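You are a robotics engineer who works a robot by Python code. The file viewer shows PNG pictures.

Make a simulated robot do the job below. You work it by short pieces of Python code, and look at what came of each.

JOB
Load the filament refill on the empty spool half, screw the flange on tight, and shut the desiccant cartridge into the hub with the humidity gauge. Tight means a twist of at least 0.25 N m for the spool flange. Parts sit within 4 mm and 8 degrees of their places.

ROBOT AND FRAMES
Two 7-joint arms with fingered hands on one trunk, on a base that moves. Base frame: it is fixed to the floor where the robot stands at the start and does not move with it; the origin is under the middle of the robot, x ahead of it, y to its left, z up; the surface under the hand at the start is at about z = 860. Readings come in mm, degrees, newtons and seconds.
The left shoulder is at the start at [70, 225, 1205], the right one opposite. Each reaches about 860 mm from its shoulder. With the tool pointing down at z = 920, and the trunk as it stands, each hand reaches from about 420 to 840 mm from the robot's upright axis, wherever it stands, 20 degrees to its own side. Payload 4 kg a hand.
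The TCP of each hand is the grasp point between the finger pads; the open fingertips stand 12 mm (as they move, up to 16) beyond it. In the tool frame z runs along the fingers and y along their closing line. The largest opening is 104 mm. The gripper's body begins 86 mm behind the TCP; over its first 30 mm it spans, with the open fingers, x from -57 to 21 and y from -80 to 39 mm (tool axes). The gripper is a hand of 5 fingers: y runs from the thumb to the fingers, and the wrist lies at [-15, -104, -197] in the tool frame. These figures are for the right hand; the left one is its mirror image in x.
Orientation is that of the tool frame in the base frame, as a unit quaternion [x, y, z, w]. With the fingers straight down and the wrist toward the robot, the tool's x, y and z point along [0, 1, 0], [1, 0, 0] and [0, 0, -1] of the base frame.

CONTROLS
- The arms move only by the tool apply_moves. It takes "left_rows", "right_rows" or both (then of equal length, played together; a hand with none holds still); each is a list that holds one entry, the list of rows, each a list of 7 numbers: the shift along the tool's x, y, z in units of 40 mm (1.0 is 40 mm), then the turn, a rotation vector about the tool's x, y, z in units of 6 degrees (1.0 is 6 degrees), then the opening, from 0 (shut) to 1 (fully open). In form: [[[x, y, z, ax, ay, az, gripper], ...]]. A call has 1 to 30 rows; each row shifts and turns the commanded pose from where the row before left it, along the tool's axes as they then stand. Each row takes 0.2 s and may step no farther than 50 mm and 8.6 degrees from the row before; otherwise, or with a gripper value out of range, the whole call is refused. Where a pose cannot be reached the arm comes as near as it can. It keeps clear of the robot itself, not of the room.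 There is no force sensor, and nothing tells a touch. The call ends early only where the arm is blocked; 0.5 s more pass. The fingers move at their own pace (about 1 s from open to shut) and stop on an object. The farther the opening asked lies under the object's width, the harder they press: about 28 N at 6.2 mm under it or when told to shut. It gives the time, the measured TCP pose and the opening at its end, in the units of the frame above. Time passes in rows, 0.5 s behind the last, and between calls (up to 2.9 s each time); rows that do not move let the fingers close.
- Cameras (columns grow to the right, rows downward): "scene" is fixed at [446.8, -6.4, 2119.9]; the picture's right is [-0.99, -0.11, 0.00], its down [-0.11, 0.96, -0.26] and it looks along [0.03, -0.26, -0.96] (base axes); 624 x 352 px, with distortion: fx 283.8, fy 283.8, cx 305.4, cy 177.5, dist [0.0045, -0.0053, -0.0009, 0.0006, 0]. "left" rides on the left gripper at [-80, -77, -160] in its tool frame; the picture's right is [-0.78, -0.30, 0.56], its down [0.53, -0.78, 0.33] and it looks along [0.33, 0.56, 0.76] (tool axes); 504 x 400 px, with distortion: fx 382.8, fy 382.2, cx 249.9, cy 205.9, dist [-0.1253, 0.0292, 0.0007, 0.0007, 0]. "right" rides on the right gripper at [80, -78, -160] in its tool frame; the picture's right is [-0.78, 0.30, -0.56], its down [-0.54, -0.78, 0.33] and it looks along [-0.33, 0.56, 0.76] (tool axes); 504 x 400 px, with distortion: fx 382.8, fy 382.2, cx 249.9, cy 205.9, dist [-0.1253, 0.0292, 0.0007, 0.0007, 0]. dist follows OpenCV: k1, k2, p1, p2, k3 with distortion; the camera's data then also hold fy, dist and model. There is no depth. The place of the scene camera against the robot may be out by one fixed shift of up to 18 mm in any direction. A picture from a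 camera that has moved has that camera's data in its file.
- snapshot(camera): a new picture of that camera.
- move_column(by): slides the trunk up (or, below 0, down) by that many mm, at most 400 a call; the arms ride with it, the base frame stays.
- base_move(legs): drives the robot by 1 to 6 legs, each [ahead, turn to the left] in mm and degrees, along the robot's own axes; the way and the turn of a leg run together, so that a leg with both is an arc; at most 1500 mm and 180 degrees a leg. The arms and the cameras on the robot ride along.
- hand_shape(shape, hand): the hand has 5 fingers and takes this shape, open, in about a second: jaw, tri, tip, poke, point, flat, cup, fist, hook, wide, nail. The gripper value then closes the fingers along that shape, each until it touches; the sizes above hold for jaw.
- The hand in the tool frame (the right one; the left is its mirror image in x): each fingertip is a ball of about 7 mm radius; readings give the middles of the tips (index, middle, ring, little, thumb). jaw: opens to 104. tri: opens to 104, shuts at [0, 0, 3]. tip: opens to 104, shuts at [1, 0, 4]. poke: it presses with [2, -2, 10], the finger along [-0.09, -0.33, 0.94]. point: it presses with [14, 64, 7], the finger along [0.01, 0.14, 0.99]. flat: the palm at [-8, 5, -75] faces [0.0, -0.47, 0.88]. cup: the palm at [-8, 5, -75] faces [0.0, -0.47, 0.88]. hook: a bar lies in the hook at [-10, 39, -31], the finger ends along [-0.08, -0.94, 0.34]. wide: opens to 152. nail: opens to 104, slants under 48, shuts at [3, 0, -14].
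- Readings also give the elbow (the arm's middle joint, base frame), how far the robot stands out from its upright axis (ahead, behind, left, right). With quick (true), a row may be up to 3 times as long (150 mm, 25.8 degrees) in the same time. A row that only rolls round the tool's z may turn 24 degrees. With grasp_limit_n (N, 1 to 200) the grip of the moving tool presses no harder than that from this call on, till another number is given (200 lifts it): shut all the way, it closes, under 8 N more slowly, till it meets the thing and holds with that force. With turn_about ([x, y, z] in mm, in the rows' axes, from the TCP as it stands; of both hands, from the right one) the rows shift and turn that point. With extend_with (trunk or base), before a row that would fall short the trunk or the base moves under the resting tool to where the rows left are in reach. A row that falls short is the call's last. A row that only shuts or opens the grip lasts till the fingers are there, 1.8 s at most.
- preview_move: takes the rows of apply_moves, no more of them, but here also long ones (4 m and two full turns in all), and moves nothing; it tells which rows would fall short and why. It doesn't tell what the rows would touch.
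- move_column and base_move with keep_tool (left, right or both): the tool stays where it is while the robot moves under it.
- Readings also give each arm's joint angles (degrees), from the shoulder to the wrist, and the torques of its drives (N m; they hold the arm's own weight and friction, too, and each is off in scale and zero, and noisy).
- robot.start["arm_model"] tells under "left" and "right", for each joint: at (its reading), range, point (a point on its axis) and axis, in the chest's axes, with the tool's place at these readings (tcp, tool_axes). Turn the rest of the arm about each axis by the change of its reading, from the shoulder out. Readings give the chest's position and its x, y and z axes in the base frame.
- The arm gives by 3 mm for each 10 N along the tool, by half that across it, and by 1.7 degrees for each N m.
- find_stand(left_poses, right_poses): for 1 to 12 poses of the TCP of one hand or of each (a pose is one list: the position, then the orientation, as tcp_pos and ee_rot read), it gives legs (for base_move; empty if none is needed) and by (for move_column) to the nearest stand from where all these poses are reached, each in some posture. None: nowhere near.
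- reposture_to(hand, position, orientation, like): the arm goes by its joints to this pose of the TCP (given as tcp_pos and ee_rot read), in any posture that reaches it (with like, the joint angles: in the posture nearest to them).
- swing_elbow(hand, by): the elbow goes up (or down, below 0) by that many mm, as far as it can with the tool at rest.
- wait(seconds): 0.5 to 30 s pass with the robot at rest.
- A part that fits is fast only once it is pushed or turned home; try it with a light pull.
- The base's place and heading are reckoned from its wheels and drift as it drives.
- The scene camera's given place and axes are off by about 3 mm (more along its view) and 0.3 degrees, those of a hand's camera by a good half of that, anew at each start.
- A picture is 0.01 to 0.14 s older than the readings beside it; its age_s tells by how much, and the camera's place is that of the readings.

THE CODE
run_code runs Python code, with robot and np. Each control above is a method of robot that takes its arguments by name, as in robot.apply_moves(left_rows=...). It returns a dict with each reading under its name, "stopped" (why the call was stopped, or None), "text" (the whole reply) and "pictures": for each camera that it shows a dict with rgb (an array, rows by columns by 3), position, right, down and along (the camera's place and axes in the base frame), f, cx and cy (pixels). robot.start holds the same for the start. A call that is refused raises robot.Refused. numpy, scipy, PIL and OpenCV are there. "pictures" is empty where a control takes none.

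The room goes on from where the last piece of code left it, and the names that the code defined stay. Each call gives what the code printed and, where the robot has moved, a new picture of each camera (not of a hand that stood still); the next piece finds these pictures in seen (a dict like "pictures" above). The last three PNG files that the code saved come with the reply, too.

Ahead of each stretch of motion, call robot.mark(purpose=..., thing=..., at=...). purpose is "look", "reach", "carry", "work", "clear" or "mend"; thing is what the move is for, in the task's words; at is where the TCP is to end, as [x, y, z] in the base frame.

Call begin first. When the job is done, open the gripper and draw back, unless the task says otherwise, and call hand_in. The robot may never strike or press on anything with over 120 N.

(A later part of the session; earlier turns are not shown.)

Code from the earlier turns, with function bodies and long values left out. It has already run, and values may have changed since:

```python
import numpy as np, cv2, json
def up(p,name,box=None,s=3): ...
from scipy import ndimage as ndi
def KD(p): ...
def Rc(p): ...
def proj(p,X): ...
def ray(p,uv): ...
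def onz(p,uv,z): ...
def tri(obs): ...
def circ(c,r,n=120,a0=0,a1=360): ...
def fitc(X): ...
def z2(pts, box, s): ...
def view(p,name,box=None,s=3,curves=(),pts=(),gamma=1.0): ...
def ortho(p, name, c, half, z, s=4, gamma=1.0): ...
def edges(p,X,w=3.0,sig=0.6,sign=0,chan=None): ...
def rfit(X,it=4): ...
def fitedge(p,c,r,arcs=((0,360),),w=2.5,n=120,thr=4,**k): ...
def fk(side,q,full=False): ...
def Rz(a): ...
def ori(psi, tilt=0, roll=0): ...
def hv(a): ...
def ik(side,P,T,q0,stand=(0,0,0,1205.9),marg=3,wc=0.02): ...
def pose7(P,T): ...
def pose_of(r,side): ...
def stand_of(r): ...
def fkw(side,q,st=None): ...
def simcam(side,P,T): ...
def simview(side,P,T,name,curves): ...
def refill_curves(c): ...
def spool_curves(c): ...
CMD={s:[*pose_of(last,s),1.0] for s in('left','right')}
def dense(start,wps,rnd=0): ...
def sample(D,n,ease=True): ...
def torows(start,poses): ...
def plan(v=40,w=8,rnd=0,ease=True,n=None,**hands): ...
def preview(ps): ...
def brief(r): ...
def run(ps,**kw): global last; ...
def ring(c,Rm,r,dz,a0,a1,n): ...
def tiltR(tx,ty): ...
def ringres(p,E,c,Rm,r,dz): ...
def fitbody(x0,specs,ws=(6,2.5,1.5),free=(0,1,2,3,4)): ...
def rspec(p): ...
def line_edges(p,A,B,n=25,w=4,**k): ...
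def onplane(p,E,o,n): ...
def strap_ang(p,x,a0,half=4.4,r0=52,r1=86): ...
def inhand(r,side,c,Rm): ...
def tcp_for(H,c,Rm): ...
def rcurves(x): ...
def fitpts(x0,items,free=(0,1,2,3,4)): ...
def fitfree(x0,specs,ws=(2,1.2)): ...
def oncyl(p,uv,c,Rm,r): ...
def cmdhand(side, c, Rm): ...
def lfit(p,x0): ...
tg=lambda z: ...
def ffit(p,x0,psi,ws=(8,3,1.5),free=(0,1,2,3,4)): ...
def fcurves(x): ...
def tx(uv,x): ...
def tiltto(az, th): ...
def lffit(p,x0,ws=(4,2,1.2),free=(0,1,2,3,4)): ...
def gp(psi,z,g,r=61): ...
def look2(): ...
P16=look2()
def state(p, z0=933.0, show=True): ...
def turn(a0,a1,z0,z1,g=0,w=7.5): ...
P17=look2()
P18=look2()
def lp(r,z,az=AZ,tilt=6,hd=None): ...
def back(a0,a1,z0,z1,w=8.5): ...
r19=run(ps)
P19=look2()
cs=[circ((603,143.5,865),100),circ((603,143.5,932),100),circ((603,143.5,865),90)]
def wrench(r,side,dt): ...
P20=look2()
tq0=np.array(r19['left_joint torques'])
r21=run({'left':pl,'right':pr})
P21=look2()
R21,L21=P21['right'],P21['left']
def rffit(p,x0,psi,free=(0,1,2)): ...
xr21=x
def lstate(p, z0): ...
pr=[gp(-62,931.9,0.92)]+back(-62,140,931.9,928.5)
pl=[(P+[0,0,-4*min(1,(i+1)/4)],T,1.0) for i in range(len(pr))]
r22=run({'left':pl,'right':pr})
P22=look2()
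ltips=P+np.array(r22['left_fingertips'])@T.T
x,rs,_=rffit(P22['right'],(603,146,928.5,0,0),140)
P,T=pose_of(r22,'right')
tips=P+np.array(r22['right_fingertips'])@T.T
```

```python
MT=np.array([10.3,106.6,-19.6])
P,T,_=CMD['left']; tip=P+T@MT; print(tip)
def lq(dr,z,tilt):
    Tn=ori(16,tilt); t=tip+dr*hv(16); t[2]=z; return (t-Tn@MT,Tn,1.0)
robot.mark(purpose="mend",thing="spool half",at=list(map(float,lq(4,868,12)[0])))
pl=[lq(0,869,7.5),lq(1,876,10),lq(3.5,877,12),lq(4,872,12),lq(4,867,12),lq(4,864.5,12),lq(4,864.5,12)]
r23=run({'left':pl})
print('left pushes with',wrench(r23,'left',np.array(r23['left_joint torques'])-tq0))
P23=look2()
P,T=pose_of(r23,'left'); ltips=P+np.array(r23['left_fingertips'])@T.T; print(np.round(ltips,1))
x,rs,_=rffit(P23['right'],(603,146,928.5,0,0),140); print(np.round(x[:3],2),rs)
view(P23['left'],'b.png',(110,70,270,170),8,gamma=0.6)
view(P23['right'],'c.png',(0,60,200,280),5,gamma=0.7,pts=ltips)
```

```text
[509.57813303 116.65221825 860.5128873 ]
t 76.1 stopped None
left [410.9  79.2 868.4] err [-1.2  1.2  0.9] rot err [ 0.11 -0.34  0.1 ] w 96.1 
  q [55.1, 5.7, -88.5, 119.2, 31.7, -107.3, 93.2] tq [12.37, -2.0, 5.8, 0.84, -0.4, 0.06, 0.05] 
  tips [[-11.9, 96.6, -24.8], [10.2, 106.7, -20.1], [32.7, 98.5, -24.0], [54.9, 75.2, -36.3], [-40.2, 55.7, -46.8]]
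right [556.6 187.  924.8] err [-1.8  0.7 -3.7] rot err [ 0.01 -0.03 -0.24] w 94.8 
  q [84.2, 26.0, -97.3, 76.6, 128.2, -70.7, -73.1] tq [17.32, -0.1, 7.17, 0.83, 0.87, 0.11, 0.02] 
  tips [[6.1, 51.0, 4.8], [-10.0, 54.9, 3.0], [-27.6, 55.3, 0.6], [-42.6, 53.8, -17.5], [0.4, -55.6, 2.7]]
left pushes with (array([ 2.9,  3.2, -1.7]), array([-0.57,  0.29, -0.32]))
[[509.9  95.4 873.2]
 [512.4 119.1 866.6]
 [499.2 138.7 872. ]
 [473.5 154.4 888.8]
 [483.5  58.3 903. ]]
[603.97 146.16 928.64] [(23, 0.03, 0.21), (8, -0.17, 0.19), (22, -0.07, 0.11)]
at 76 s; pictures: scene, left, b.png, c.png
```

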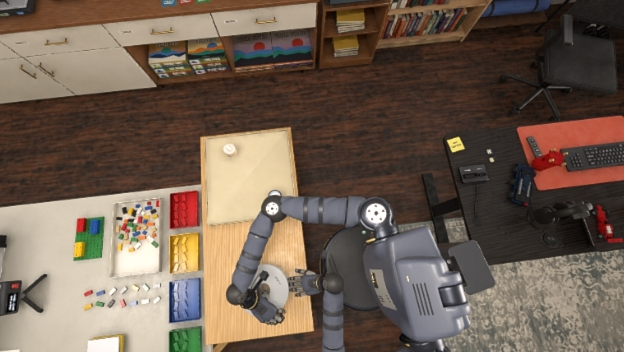

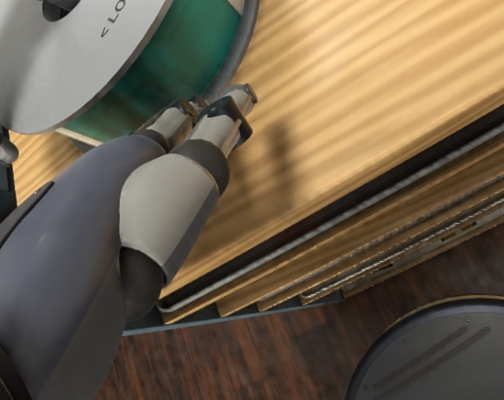

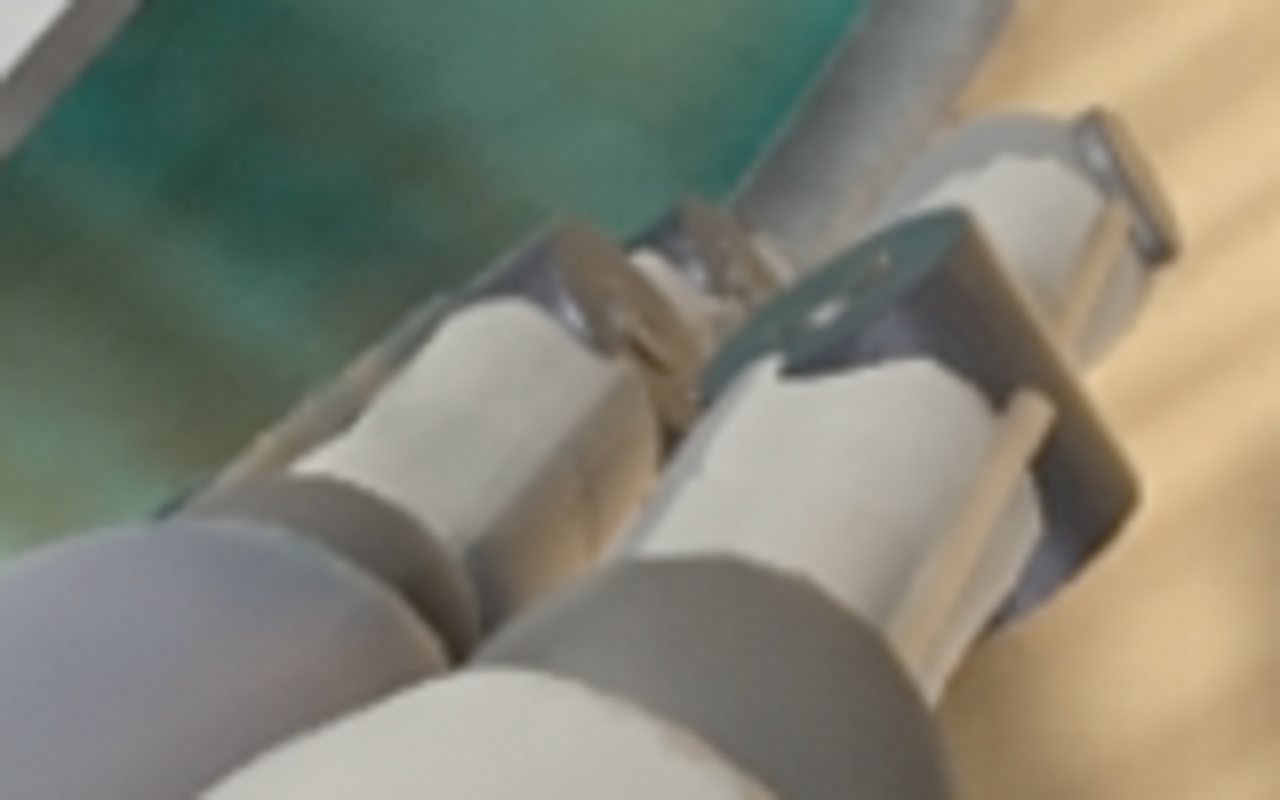

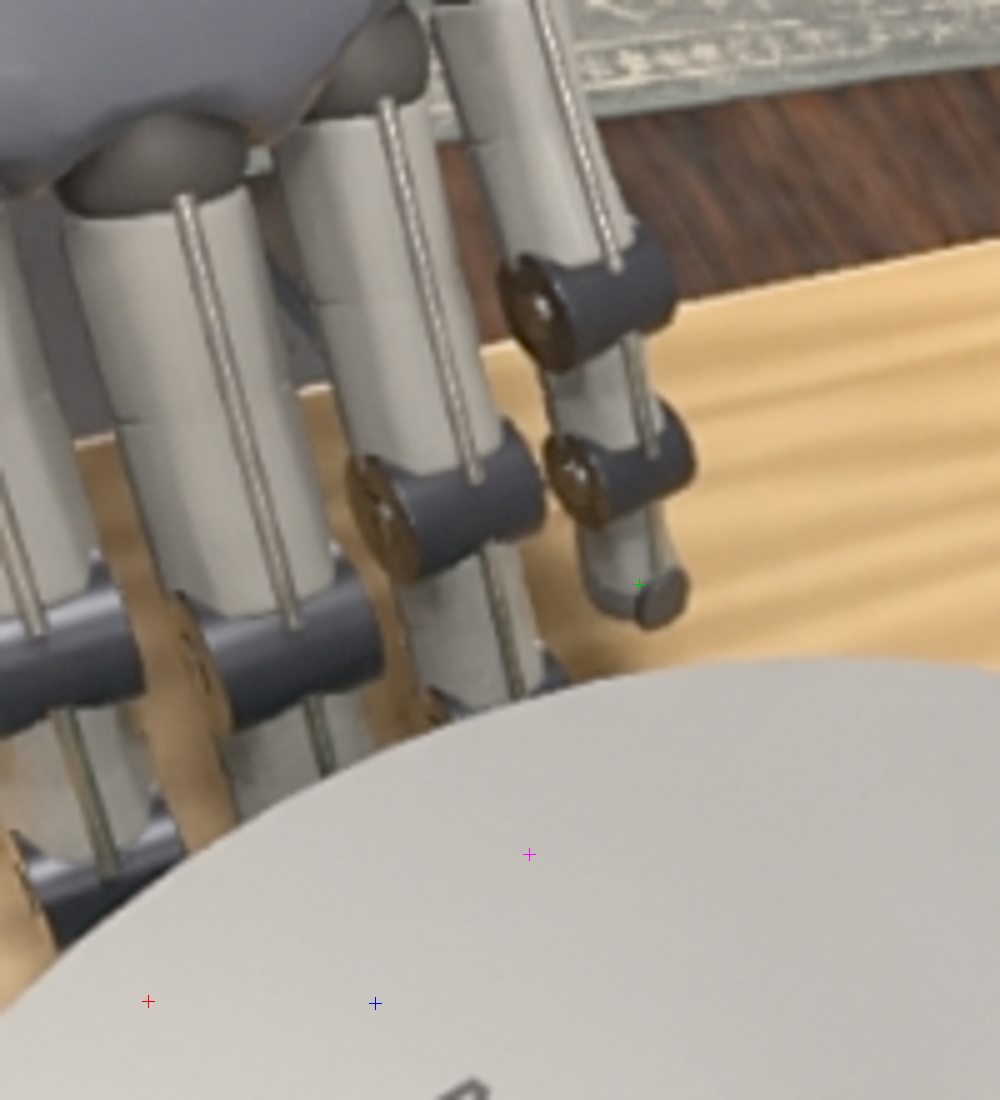

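```python
robot.mark(purpose="work",thing="spool flange",at=list(map(float,gp(20,927,0)[0])))
pl=[lq(3.3,z,12) for z in (863,861.5,860.5,860.5,860.5)]
pr=[gp(140,928.8,g) for g in (0.75,0.5,0,0,0)]
r=run({'left':pl,'right':pr})
print('left pushes with',wrench(r,'left',np.array(r['left_joint torques'])-tq0))
def textang(p,psi,c):
    # azimuth of the dark LOCK print seen by the right camera
    a=np.arange(psi+35,psi+135,0.25); rr=np.arange(58,78,0.5); A,Rr=np.meshgrid(np.radians(a),rr)
    uv=proj(p,np.c_[c[0]+(Rr*np.cos(A)).ravel(),c[1]+(Rr*np.sin(A)).ravel(),np.full(A.size,c[2])])
    im=ndi.map_coordinates(p['rgb'].mean(2),[uv[:,1],uv[:,0]],order=1,cval=np.nan).reshape(A.shape)
    im=np.where(np.isnan(im),np.nanmedian(im),im); d=ndi.median_filter(im,(21,41))-im; d=np.where(d>15,d,0); k=np.where(d.sum(0)>20)[0]
    return (round(a[k[0]],1),round(a[k[-1]],1),round((d.sum(0)*a).sum()/d.sum(),1)) if len(k) else None
def strapL(p,c=(605.5,143)):
    out=[]
    for lo,hi,zs in ((236,262,(867,869,871)),(146,170,(900,906,912))):
        a=np.arange(lo,hi,0.1); prof=0
        for z in zs:
            uv=proj(p,np.c_[c[0]+90.3*np.cos(np.radians(a)),c[1]+90.3*np.sin(np.radians(a)),np.full(len(a),z)])
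            prof=prof+ndi.map_coordinates(p['rgb'][...,0].astype(float),[uv[:,1],uv[:,0]],order=1)/3
        g=ndi.gaussian_filter1d(prof,5,order=1); out.append((round(a[g.argmax()],1),round(a[g.argmin()],1)))
    return out
def check(r,psi):
    Pn=look2(); x,rs,_=rffit(Pn['right'],(603.5,146,928,0,0),psi)
    P,T=pose_of(r,'right'); tips=P+np.array(r['right_fingertips'])@T.T
    hd=np.degrees(np.arctan2(T[1,1],T[0,1])); ta=textang(Pn['right'],psi,x[:3])
    print('flange',np.round(x[:3],2),'tips r,h',np.round(np.c_[np.linalg.norm(tips[:,:2]-x[:2],axis=1),tips[:,2]-x[2]],1).tolist())
    print('text',ta,'hand',round(hd,1),'rel',None if ta is None else round((ta[2]-hd)%360,1),'straps',strapL(Pn['left']))
    return Pn
P24=check(r,140); r24=r
r25=run(turn(140,70,928.8,927.6,w=8))
print('left pushes with',wrench(r25,'left',np.array(r25['left_joint torques'])-tq0))
P25=check(r25,70)
```

```text
t 77.6 stopped None
left [410.9  77.8 865.8] err [-0.5  0.   2.3] rot err [ 0.43 -1.05 -0.1 ] w 96.1 
  q [54.9, 5.7, -89.2, 119.3, 30.6, -107.1, 93.5] tq [12.7, -1.23, 4.68, -0.16, -0.13, 0.02, -0.02] 
  tips [[-11.9, 96.6, -24.8], [10.8, 106.6, -21.0], [32.7, 98.5, -24.0], [54.9, 75.2, -36.3], [-40.2, 55.7, -46.8]]
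right [556.6 186.9 924.9] err [-1.8  0.6 -3.9] rot err [-0.15 -0.24 -0.27] w 65.0 
  q [84.2, 26.0, -97.3, 76.5, 128.2, -70.7, -73.1] tq [17.42, -0.15, 7.7, 0.89, 1.03, 0.16, 0.04] 
  tips [[6.3, 40.0, 3.4], [-10.7, 41.7, 3.5], [-28.0, 37.8, 0.0], [-42.1, 36.5, -11.4], [-0.6, -40.8, 3.3]]
left pushes with (array([ 4.4,  3.3, -5.1]), array([-0.52,  0.61, -0.36]))
flange [604.   146.22 928.64] tips r,h [[102.7, -4.4], [104.9, -6.5], [104.3, -5.3], [107.8, 4.2], [21.9, -9.0]]
text (np.float64(204.8), np.float64(236.8), np.float64(222.8)) hand 139.7 rel 83.1 straps [(np.float64(247.0), np.float64(251.7)), (np.float64(148.7), np.float64(161.6))]
t 80.4 stopped None
left [412.   79.6 866.6] err [0.6 1.8 3.1] rot err [ 0.38 -1.14  0.07] w 96.1 
  q [54.8, 5.8, -89.5, 119.1, 30.2, -106.9, 93.6] tq [11.44, -2.06, 4.31, 0.2, 0.38, 0.0, 0.04] 
  tips [[-11.9, 96.6, -24.8], [10.8, 106.6, -21.0], [32.7, 98.5, -24.0], [54.9, 75.2, -36.3], [-40.2, 55.7, -46.8]]
right [623.3 203.  923.8] err [-3.2  0.8 -3.8] rot err [-0.24  0.08  0.32] w 60.8 
  q [102.5, 32.0, -124.7, 96.1, 91.5, -21.3, 20.8] tq [16.64, 0.76, 7.59, -0.7, 0.08, 0.71, 0.1] 
  tips [[6.3, 39.1, 4.2], [-11.2, 40.2, 4.5], [-28.0, 37.8, 0.0], [-41.6, 35.2, -12.7], [-1.8, -37.1, 3.3]]
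left pushes with (array([ 2.6,  0.8, -5. ]), array([-0.15,  0.78, -0.13]))
flange [604.39 140.   933.17] tips r,h [[105.4, -10.9], [106.4, -13.3], [106.4, -11.0], [108.0, -0.2], [28.9, -14.6]]
text (np.float64(133.5), np.float64(165.2), np.float64(150.6)) hand 70.3 rel 80.3 straps [(np.float64(247.9), np.float64(253.2)), (np.float64(160.2), np.float64(166.4))]
at 80 s; pictures: scene, right
```

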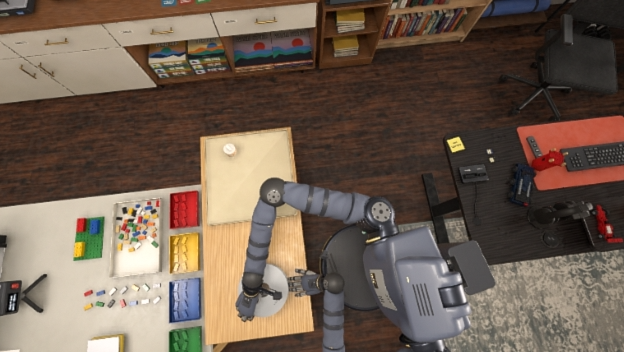

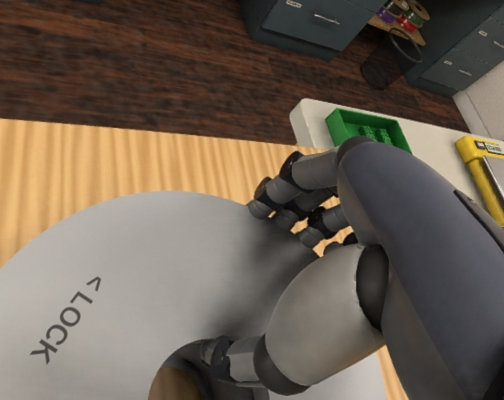

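```python
def rffit(p,x0,psi,free=(0,1,2)):
    best=None
    for dx,dy in ((0,0),(3,0),(-3,0),(0,3),(0,-3)):
        x,rs,E=fitbody(np.array(x0,float)+[dx,dy,0,0,0],[(p,100,0,psi+20,psi+80,dict(thr=1.5)),(p,100,0,psi-68,psi-55,dict(thr=1.5)),(p,27.3,0,psi+60,psi+130,dict(thr=1.5))],ws=(4,2,1.5),free=free)
        sc_=sum(n*(abs(m)+s) for n,m,s in rs)/sum(n for n,m,s in rs)+abs(x[2]-x0[2])*0.03
        if best is None or sc_<best[0]: best=(sc_,x,rs,E)
    return best[1:]
x,rs,_=rffit(P25['right'],(603.5,146,927.8,0,0),70); print(np.round(x,2),rs, textang(P25['right'],70,x[:3]))
view(P25['right'],'a.png',(0,150,420,400),3,curves=fcurves(x))
A=np.hstack([P24['left']['rgb'][:170,:290],P25['left']['rgb'][:170,:290]]); up(A,'b.png',None,3)
preview(turn(70,-55,927.6,926.2,w=8))
```

```text
[607.95 142.79 929.2    0.     0.  ] [(24, 0.02, 0.34), (8, -0.16, 0.33), (16, -0.08, 0.22)] (np.float64(136.2), np.float64(168.0), np.float64(153.4))
18 rows: every row is in reach
right fingertips at the last pose, as now bent (base frame): [[662.0, 67.0, 922.0], [649.0, 56.0, 920.0], [634.0, 48.0, 922.0], [619.0, 42.0, 932.0], [613.0, 125.0, 918.0]]
at 80 s; pictures: scene, a.png, b.png
```

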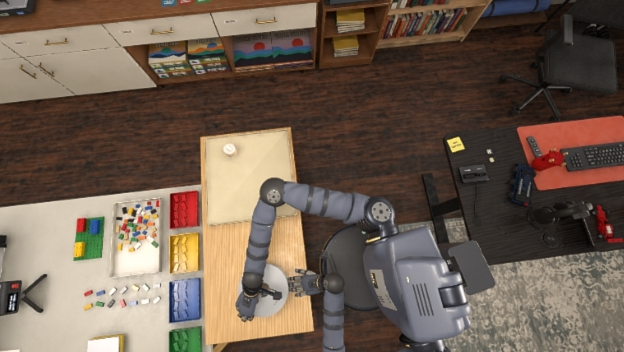

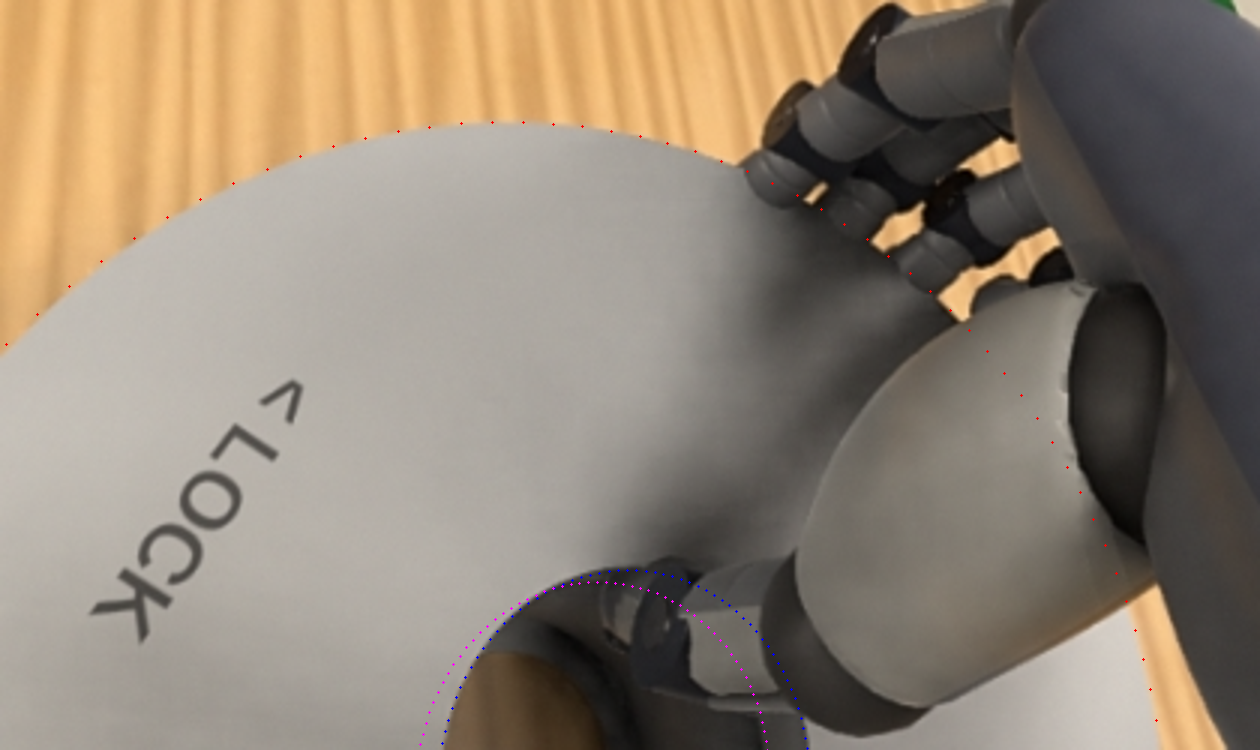

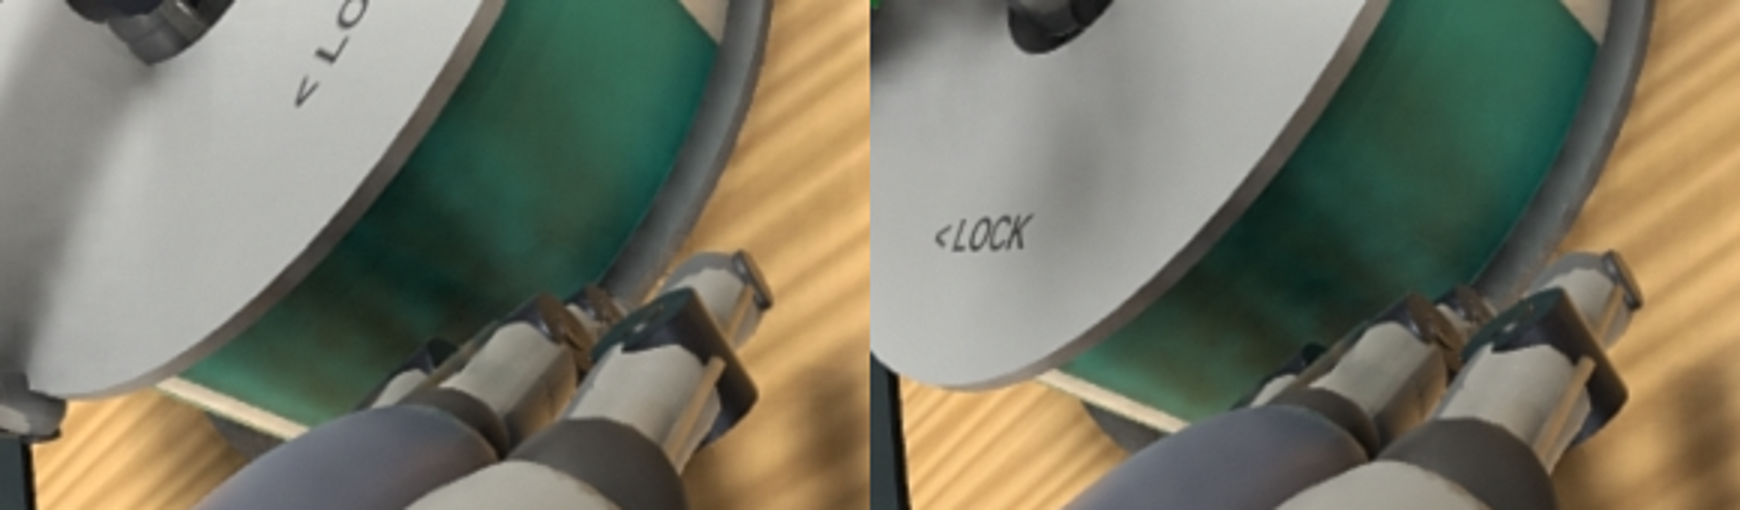

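```python
AX=np.array([608.5,143.2,0])
def check(r,psi,x0):
    Pn=look2(); x,rs,_=rffit(Pn['right'],(*x0,0,0),psi)
    P,T=pose_of(r,'right'); tips=P+np.array(r['right_fingertips'])@T.T
    hd=np.degrees(np.arctan2(T[1,1],T[0,1])); ta=textang(Pn['right'],psi,x[:3])
    print('flange',np.round(x[:3],2),rs,'tips r,h',np.round(np.c_[np.linalg.norm(tips[:,:2]-x[:2],axis=1),tips[:,2]-x[2]],1).tolist())
    print('text',ta,'hand',round(hd,1),'rel',None if ta is None else round((ta[2]-hd)%360,1),'straps',strapL(Pn['left'],(x[0]+2,x[1]-2.5)))
    return Pn
r26=run(turn(70,20,927.6,927.0,w=8))
print('left pushes with',wrench(r26,'left',np.array(r26['left_joint torques'])-tq0))
P26=check(r26,20,(607,144,927.3))
A=np.hstack([P25['left']['rgb'][:170,:290],P26['left']['rgb'][:170,:290]]); up(A,'b.png',None,3)
```

```text
t 82.5 stopped None
left [412.5  79.3 866.8] err [1.1 1.5 3.3] rot err [ 0.41 -1.29  0.16] w 96.1 
  q [55.0, 5.7, -89.1, 119.4, 30.5, -107.4, 93.5] tq [10.3, -2.1, 4.19, 0.07, 0.71, -0.09, 0.08] 
  tips [[-11.9, 96.6, -24.8], [11.0, 106.1, -19.8], [32.7, 98.5, -24.0], [54.9, 75.2, -36.3], [-40.2, 55.7, -46.8]]
right [665.4 163.2 922.2] err [-1.1  1.  -4.8] rot err [-0.26 -0.09 -0.02] w 61.6 
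  q [96.2, 35.2, -114.5, 105.9, 45.1, -58.2, 97.0] tq [15.89, 0.44, 7.41, 1.5, -0.33, -0.05, -0.14] 
  tips [[6.3, 39.1, 4.2], [-10.7, 39.1, 3.9], [-28.0, 37.8, 0.0], [-41.6, 35.2, -12.7], [-0.8, -37.4, 2.7]]
left pushes with (array([ 2.2,  0.1, -5.6]), array([-0.02,  1.04,  0.01]))
flange [606.97 140.04 926.52] [(23, 0.09, 0.21), (7, -0.45, 0.09), (18, -0.18, 0.13)] tips r,h [[102.4, -5.7], [102.5, -7.4], [104.0, -5.6], [105.8, 5.3], [25.7, -9.1]]
text (np.float64(85.0), np.float64(129.8), np.float64(102.4)) hand 20.0 rel 82.4 straps [(np.float64(243.7), np.float64(249.4)), (np.float64(148.9), np.float64(158.1))]
at 83 s; pictures: scene, right, b.png
```

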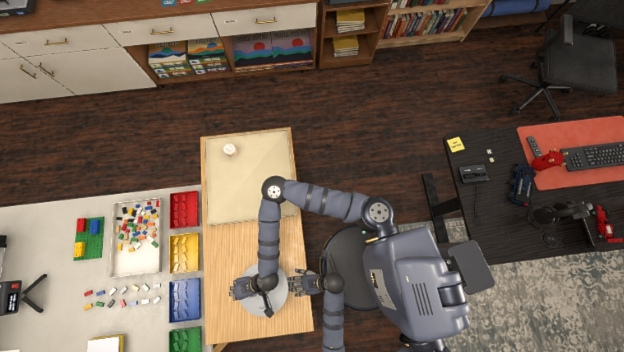

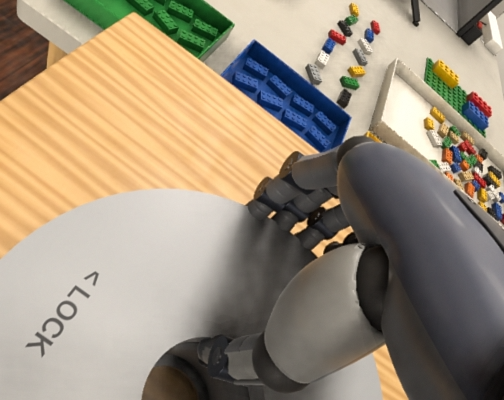

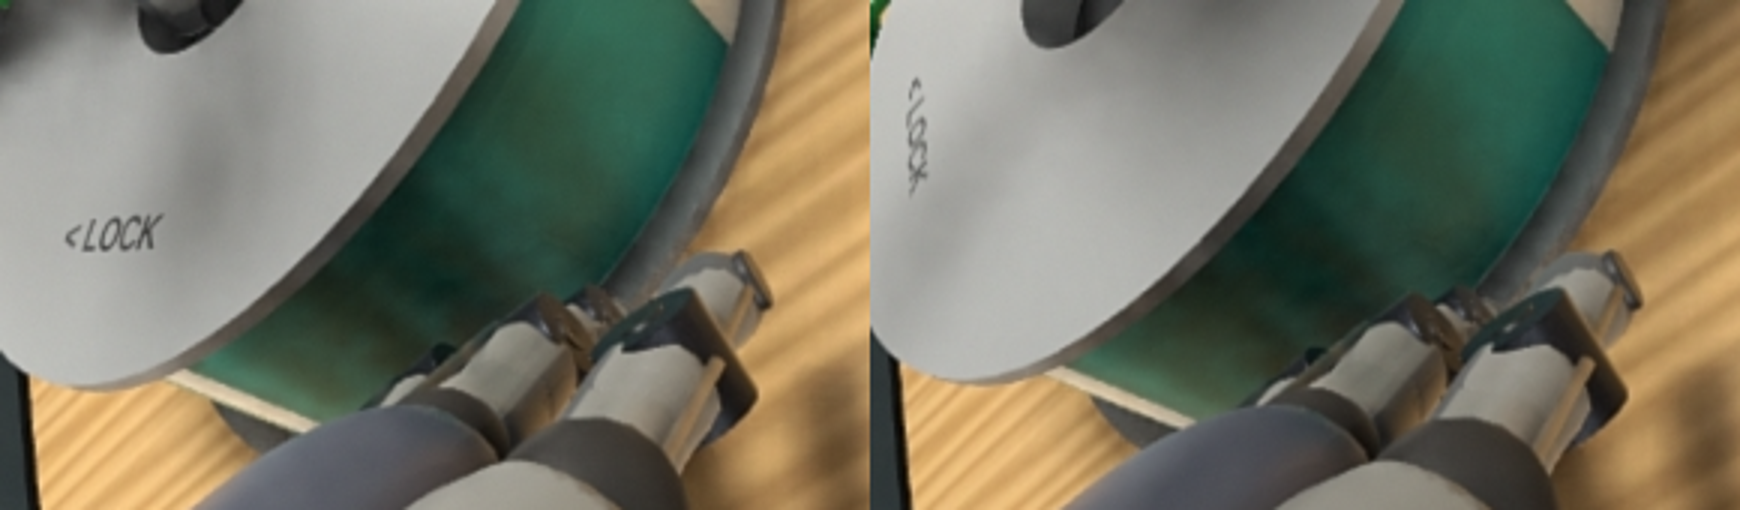

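```python
def spin(c,da,dz,g=0,w=8,side='right'):
    P,T,_=CMD[side]; c=np.array([c[0],c[1],0.]); n=max(2,int(abs(da)/2)+1)
    return plan(v=45,w=w,**{side:[(c+Rz(da*s)@(P-c)+[0,0,dz*s],Rz(da*s)@T,g) for s in np.linspace(0,1,n)[1:]]})
CC=np.array([608.0,139.3])
r27=run(spin(CC,-45,-0.3))
print('left pushes with',wrench(r27,'left',np.array(r27['left_joint torques'])-tq0))
P27=check(r27,-25,(607,140,926.3))
A=np.hstack([P26['left']['rgb'][:170,:290],P27['left']['rgb'][:170,:290]]); up(A,'b.png',None,3)
```

```text
t 84.5 stopped None
left [412.4  79.4 866.9] err [1.  1.6 3.4] rot err [ 0.5  -1.36  0.16] w 96.1 
  q [54.6, 5.9, -89.9, 118.9, 29.7, -106.6, 93.6] tq [10.08, -2.11, 4.24, 0.17, 0.88, 0.1, 0.03] 
  tips [[-11.3, 95.5, -23.9], [8.9, 106.2, -18.9], [32.7, 98.5, -24.0], [54.9, 75.2, -36.3], [-40.2, 55.7, -46.8]]
right [663.3 114.7 922.1] err [-2.3  0.6 -4.6] rot err [ 0.14  0.3  -0.3 ] w 61.5 
  q [91.5, 29.0, -109.4, 104.2, 51.3, -92.0, 132.9] tq [15.71, -0.41, 6.95, 0.68, -0.55, -0.85, -0.15] 
  tips [[6.3, 39.1, 4.2], [-10.7, 39.1, 3.9], [-28.0, 37.8, 0.0], [-41.6, 35.2, -12.7], [-0.8, -37.4, 2.7]]
left pushes with (array([ 2.3,  0.5, -5.7]), array([-0.29,  1.19, -0.13]))
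flange [606.02 141.04 926.2 ] [(23, 0.01, 0.17), (8, -0.03, 0.24), (18, -0.03, 0.07)] tips r,h [[102.5, -5.7], [102.8, -7.5], [104.5, -5.8], [106.6, 5.1], [25.8, -8.6]]
text (np.float64(38.8), np.float64(84.2), np.float64(56.7)) hand -25.3 rel 82.0 straps [(np.float64(244.9), np.float64(250.6)), (np.float64(148.5), np.float64(161.6))]
at 85 s; pictures: scene, right, b.png
```

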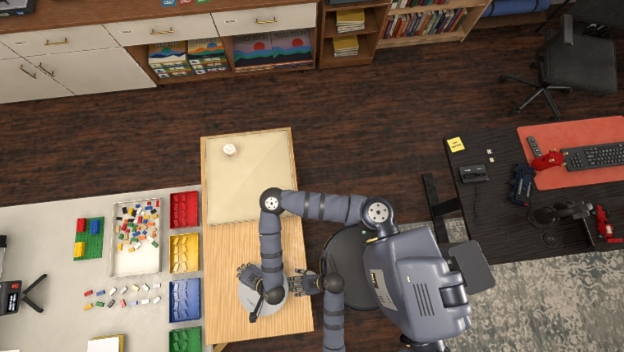

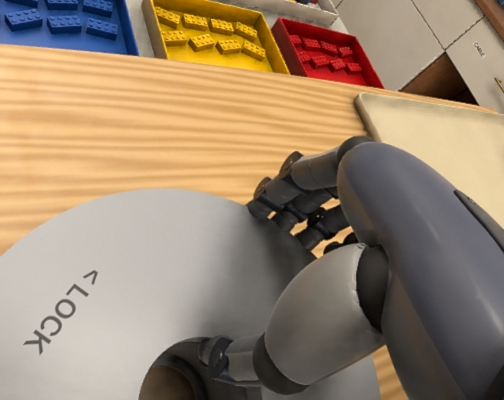

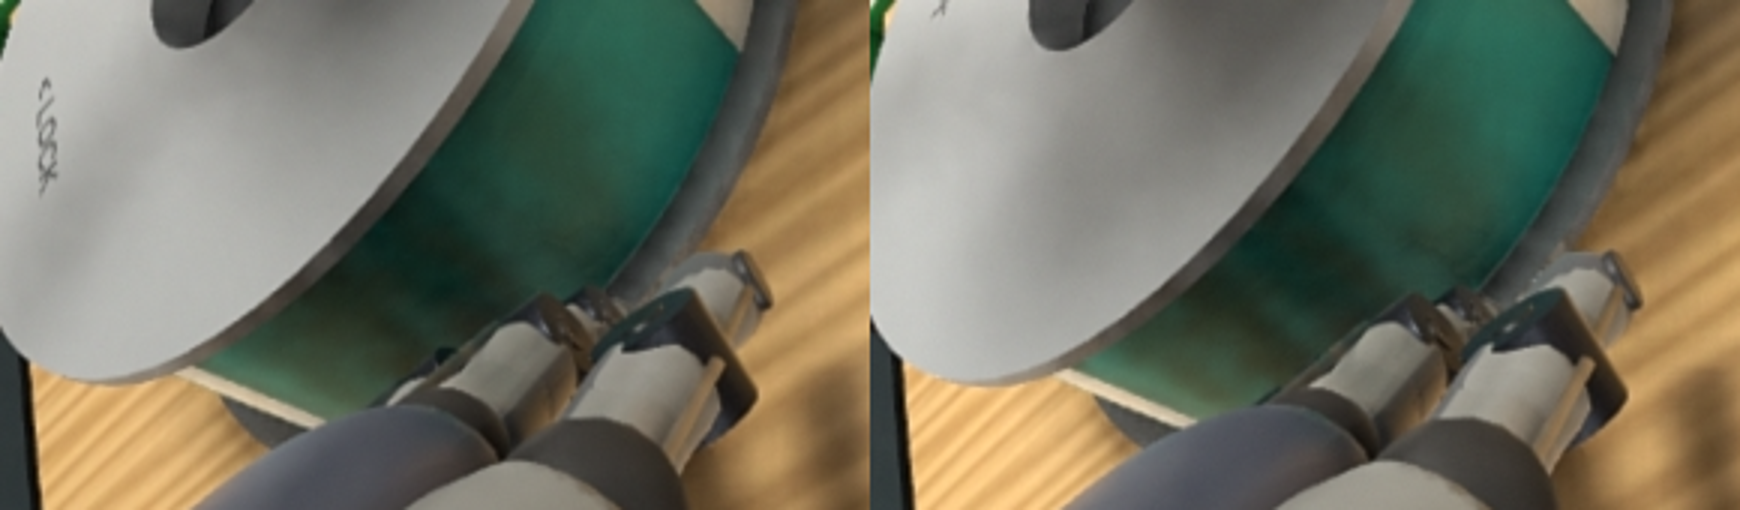

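```python
ps=spin(CC,-33,-0.2,w=6); preview(ps)
r28=run(ps)
print('left pushes with',wrench(r28,'left',np.array(r28['left_joint torques'])-tq0))
P28=check(r28,-58,(606,141,926.0))
A=np.hstack([P27['left']['rgb'][:170,:290],P28['left']['rgb'][:170,:290]]); up(A,'b.png',None,3)
```

```text
8 rows: every row is in reach
right fingertips at the last pose, as now bent (base frame): [[666.0, 57.0, 924.0], [652.0, 48.0, 922.0], [637.0, 40.0, 924.0], [622.0, 35.0, 934.0], [621.0, 118.0, 920.0]]
t 86.6 stopped None
left [411.2  77.7 868. ] err [-0.2 -0.1  4.5] rot err [ 0.62 -1.99  0.49] w 96.1 
  q [54.6, 5.7, -90.2, 119.3, 29.1, -107.0, 94.2] tq [10.29, -1.05, 4.12, -0.91, 0.34, 0.46, -0.08] 
  tips [[-11.7, 96.1, -25.2], [14.0, 103.9, -16.6], [32.7, 98.5, -24.0], [54.9, 75.2, -36.3], [-40.2, 55.7, -46.8]]
right [641.1  85.  924.1] err [-1.4 -1.8 -2.4] rot err [-0.22 -0.43  0.38] w 60.1 
  q [90.0, 23.2, -107.8, 97.7, 66.3, -107.7, 159.1] tq [17.03, -1.31, 7.86, 2.03, 0.49, -0.85, -0.04] 
  tips [[6.9, 39.1, 4.4], [-9.8, 40.5, 4.2], [-28.4, 38.4, 0.5], [-41.6, 35.2, -12.7], [-3.3, -35.7, 2.7]]
left pushes with (array([ 5.6,  2.1, -9.7]), array([-0.74,  0.95, -0.51]))
flange [603.46 133.05 925.16] [(24, -0.1, 0.23), (8, 0.16, 0.0), (17, 0.11, 0.35)] tips r,h [[100.9, -2.2], [101.5, -4.0], [101.7, -2.8], [102.3, 8.4], [25.5, -6.3]]
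text (np.float64(11.8), np.float64(44.0), np.float64(29.5)) hand -57.6 rel 87.1 straps [(np.float64(238.5), np.float64(247.3)), (np.float64(149.1), np.float64(155.6))]
at 87 s; pictures: scene, right, b.png
```

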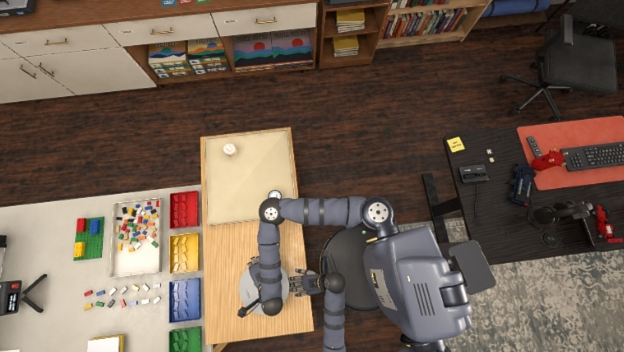

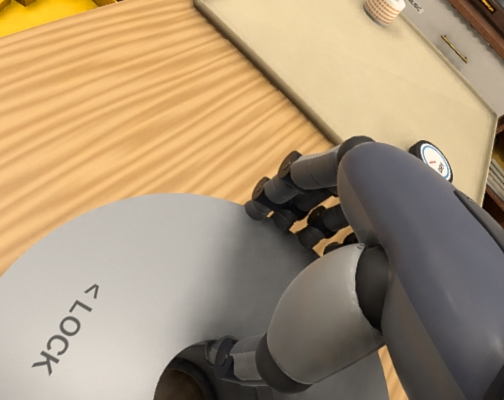

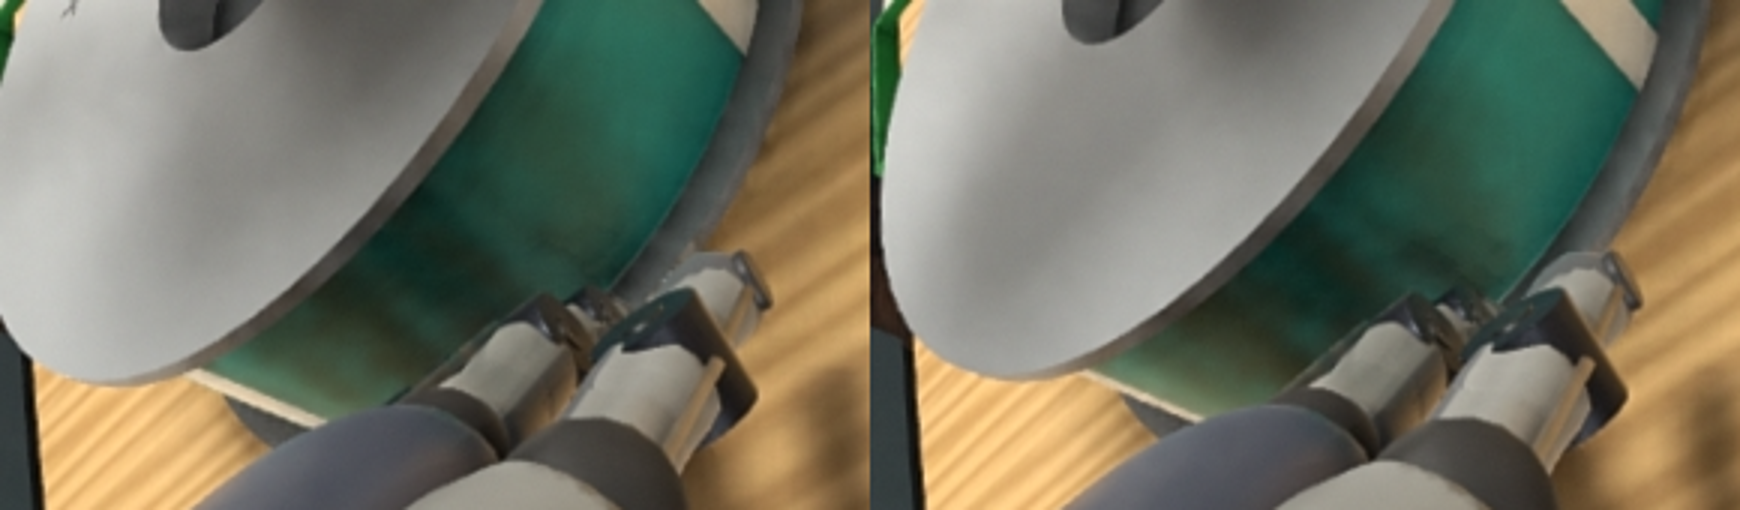

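```python
def readn(n=6):
    rs=[robot.snapshot(camera='scene') for _ in range(n)]; return rs
x=robot.snapshot(camera='scene'); print(x.keys())
P,T,_=CMD['right']
r29=run({'right':[(P,T,0.92)]})
print('right had pushed with',wrench(r28,'right',np.array(r28['right_joint torques'])-np.array(r29['right_joint torques'])))
P29=check(r29,-58,(603.5,134,925.6))
```

```text
dict_keys(['stopped', 'text', 'taken', 'pictures'])
t 88.0 stopped None
left [410.2  79.9 867.9] err [-1.2  2.1  4.4] rot err [ 0.4  -1.52  0.59] w 96.1 
  q [54.5, 5.8, -89.9, 118.9, 29.7, -106.9, 94.0] tq [11.45, -2.28, 4.82, 0.2, 0.18, 0.43, -0.02] 
  tips [[-11.7, 96.1, -25.2], [10.1, 106.2, -20.0], [32.7, 98.5, -24.0], [54.9, 75.2, -36.3], [-40.2, 55.7, -46.8]]
right [639.1  86.3 925.5] err [-3.4 -0.5 -1. ] rot err [-0.58 -0.42  0.25] w 95.7 
  q [90.1, 23.1, -107.6, 97.8, 66.7, -108.1, 159.3] tq [15.14, -0.46, 6.09, 0.0, -0.43, -0.69, 0.0] 
  tips [[5.9, 55.0, 4.1], [-10.9, 56.0, 3.9], [-27.8, 55.0, -0.4], [-43.2, 53.6, -17.6], [1.0, -55.3, 3.5]]
right had pushed with (array([-7.1, -3.1,  7.8]), array([0.99, 0.17, 0.29]))
flange [605.51 132.85 926.54] [(24, 0.07, 0.14), (7, -0.26, 0.1), (21, -0.09, 0.07)] tips r,h [[112.8, -0.8], [113.7, -2.6], [114.9, -0.5], [117.5, 14.6], [5.5, -8.0]]
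text (np.float64(12.5), np.float64(44.5), np.float64(30.2)) hand -57.8 rel 88.0 straps [(np.float64(238.7), np.float64(246.3)), (np.float64(148.3), np.float64(154.4))]
at 88 s; pictures: scene, right
```

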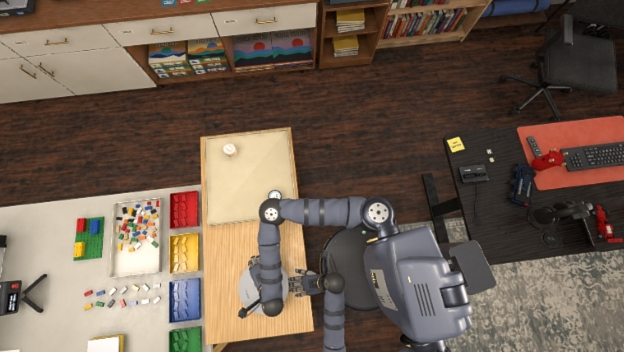

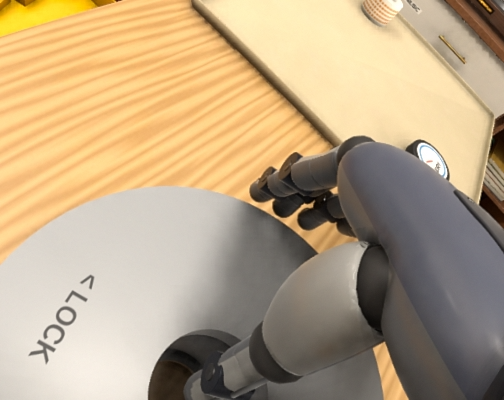

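```python
AX=np.array([608,131.7,0])
robot.mark(purpose="work",thing="spool flange",at=list(map(float,gp(5,924,0)[0])))
pr=back(-58,28,926.5,926.0)
pl=[lq(3.3,860.5-2*min(1,(i+1)/4),12) for i in range(len(pr))]
r30=run({'left':pl,'right':pr})
P30=look2(); x30,rs,_=rffit(P30['right'],(606.5,132.5,926,0,0),28); print(np.round(x30,2),rs)
P,T=pose_of(r30,'right'); tips=P+np.array(r30['right_fingertips'])@T.T; print(np.round(np.c_[np.linalg.norm(tips[:,:2]-x30[:2],axis=1),tips[:,2]-x30[2]],1).tolist())
print('left pushes with',wrench(r30,'left',np.array(r30['left_joint torques'])-tq0))
```

```text
t 90.9 stopped None
left [410.5  77.3 864.2] err [-0.9 -0.5  2.7] rot err [ 0.61 -1.58  0.15] w 96.1 
  q [54.5, 5.9, -90.3, 118.8, 29.2, -106.3, 93.9] tq [11.41, -1.81, 3.95, -0.38, 0.29, 0.02, 0.06] 
  tips [[-11.7, 96.1, -25.2], [11.3, 106.5, -20.7], [32.7, 98.5, -24.0], [54.9, 75.2, -36.3], [-40.2, 55.7, -46.8]]
right [659.4 159.2 924.2] err [-3.4  0.6 -1.8] rot err [-0.25 -0.23 -0.07] w 95.6 
  q [97.8, 36.9, -118.1, 106.5, 44.7, -50.3, 91.6] tq [14.99, -0.38, 7.36, -0.09, -0.71, 0.05, 0.05] 
  tips [[5.9, 55.0, 4.1], [-11.3, 54.3, 4.2], [-27.8, 55.0, -0.4], [-42.9, 52.9, -17.9], [1.0, -55.3, 3.5]]
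[608.84 133.42 926.71   0.     0.  ] [(24, 0.01, 0.19), (7, -0.05, 0.44), (23, -0.05, 0.08)]
[[112.0, -2.9], [111.9, -5.1], [115.4, -2.4], [118.0, 13.1], [1.8, -8.8]]
left pushes with (array([ 3.6,  0.3, -7. ]), array([-0.03,  0.75, -0.08]))
at 91 s; pictures: scene, right
```

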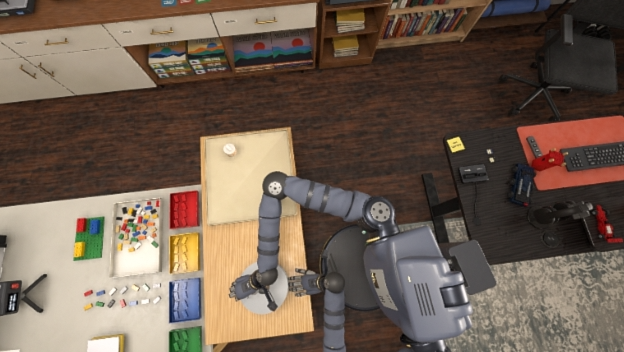

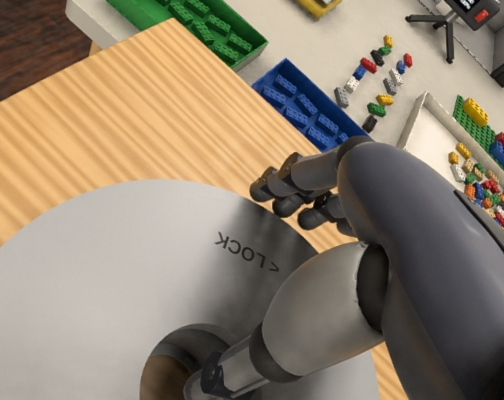

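```python
AX=np.array([611.7,132.7,0])
r31=run({'right':[gp(28,925.0,0.85),gp(28,924.8,0)]},grasp_limit_n=14)
def textang2(p,c,a0,a1):
    a=np.arange(a0,a1,0.25); rr=np.arange(58,78,0.5); A,Rr=np.meshgrid(np.radians(a),rr)
    uv=proj(p,np.c_[c[0]+(Rr*np.cos(A)).ravel(),c[1]+(Rr*np.sin(A)).ravel(),np.full(A.size,c[2])])
    im=ndi.map_coordinates(p['rgb'].mean(2),[uv[:,1],uv[:,0]],order=1,mode='nearest').reshape(A.shape)
    bg=ndi.median_filter(im,(21,21)); d=(bg-im)/bg; d=np.where(d>0.15,d,0); k=np.where(d.sum(0)>0.4)[0]
    return (round(a[k[0]],1),round(a[k[-1]],1)) if len(k) else None
def check2(r,psi,x0,ta):
    Pn=look2(); x,rs,_=rffit(Pn['right'],(*x0,0,0),psi)
    P,T=pose_of(r,'right'); tips=P+np.array(r['right_fingertips'])@T.T
    print('flange',np.round(x[:3],2),rs,'tips r,h',np.round(np.c_[np.linalg.norm(tips[:,:2]-x[:2],axis=1),tips[:,2]-x[2]],1).tolist())
    print('text',textang2(Pn['right'],x[:3],ta-19,ta+24),'hand',round(np.degrees(np.arctan2(T[1,1],T[0,1])),1),'straps',strapL(Pn['left'],(x[0]+1,x[1]-3)))
    return Pn,x
print('before',textang2(P30['right'],x30[:3],11,54))
P31,x31=check2(r31,28,(608.5,133.4,926.5),30)
err=np.array(r31['right_tcp_pos'])-CMD['right'][0]; CC=x31[:2]-err[:2]; print(CC)
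r32=run(spin(CC,-15,-1.5,w=3))
P32,x32=check2(r32,13,x31[:3],18)
w=wrench(r32,'right',np.array(r32['right_joint torques'])-np.array(r31['right_joint torques'])); d=(np.array(r32['right_tcp_pos'])-x32[:3])/1000
print('right',w,'Mz about axis',w[1][2]+np.cross(d,w[0])[2])
print('left change',wrench(r32,'left',np.array(r32['left_joint torques'])-np.array(r31['left_joint torques'])))
A=np.hstack([P31['left']['rgb'][:170,:290],P32['left']['rgb'][:170,:290]]); up(A,'b.png',None,3)
A=np.hstack([P31['right']['rgb'][160:,130:400],P32['right']['rgb'][160:,130:400]]); up(A,'c.png',None,3)
```

```text
t 93.2 stopped None
left [412.1  77.9 865.1] err [0.7 0.1 3.6] rot err [ 0.51 -1.93  0.24] w 96.1 
  q [54.6, 5.9, -90.4, 118.8, 29.0, -106.3, 93.9] tq [10.89, -1.75, 3.76, -1.13, 0.92, 0.19, 0.02] 
  tips [[-11.7, 96.1, -25.2], [11.3, 106.2, -20.7], [32.7, 98.5, -24.0], [54.9, 75.2, -36.3], [-40.2, 55.7, -46.8]]
right [664.5 160.7 921.9] err [-2.   1.1 -2.9] rot err [-0.14 -0.03 -0.15] w 65.7 
  q [97.5, 36.5, -118.0, 105.4, 45.3, -49.7, 91.0] tq [15.6, -0.44, 6.74, 0.23, -0.44, 0.16, -0.06] 
  tips [[5.8, 42.6, 4.1], [-11.5, 40.7, 4.0], [-28.2, 38.8, -0.2], [-42.6, 41.3, -12.6], [-0.5, -37.5, 3.0]]
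before (np.float64(12.8), np.float64(44.2))
flange [608.54 132.33 927.33] [(23, 0.03, 0.21), (6, -0.14, 0.08), (19, -0.08, 0.12)] tips r,h [[105.6, -6.6], [104.4, -8.7], [105.7, -6.6], [112.9, 4.1], [25.5, -10.4]]
text (np.float64(12.8), np.float64(44.2)) hand 27.9 straps [(np.float64(238.6), np.float64(246.5)), (np.float64(147.9), np.float64(154.6))]
[610.53399216 131.2013262 ]
t 95.1 stopped None
left [413.2  80.3 864.3] err [1.8 2.5 2.8] rot err [ 0.44 -1.85  0.5 ] w 96.1 
  q [54.5, 6.0, -90.5, 118.5, 28.9, -106.1, 94.0] tq [9.45, -3.49, 3.38, 0.33, 1.27, 0.51, -0.01] 
  tips [[-11.7, 96.1, -25.2], [12.5, 106.8, -19.7], [32.7, 98.5, -24.0], [54.9, 75.2, -36.3], [-40.2, 55.7, -46.8]]
right [669.6 144.  921.2] err [-2.3 -0.1 -2.1] rot err [-0.18 -0.02  1.14] w 64.2 
  q [96.4, 35.6, -116.9, 106.6, 43.5, -60.8, 103.4] tq [14.21, 0.7, 6.23, 0.01, -0.47, -0.35, 0.39] 
  tips [[7.0, 42.4, 4.0], [-11.0, 40.5, 4.6], [-28.4, 39.8, 0.0], [-42.6, 41.3, -12.6], [-3.0, -38.3, 2.9]]
flange [607.88 134.56 927.55] [(21, -0.13, 1.14), (2, 0.11, 0.27), (2, 0.23, 0.11)] tips r,h [[104.7, -7.3], [104.2, -10.1], [107.6, -7.7], [114.4, 3.2], [25.6, -11.6]]
text (np.float64(-1.0), np.float64(26.8)) hand 14.2 straps [(np.float64(238.8), np.float64(246.2)), (np.float64(153.7), np.float64(167.2))]
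right (array([-1.6, -2.1, -2.3]), array([ 0.61, -0.85, -0.55])) Mz about axis -0.6645097326348693
left change (array([-4. , -3. ,  0.9]), array([ 0.26, -0.47,  0.03]))
at 95 s; pictures: scene, right, b.png, c.png
```

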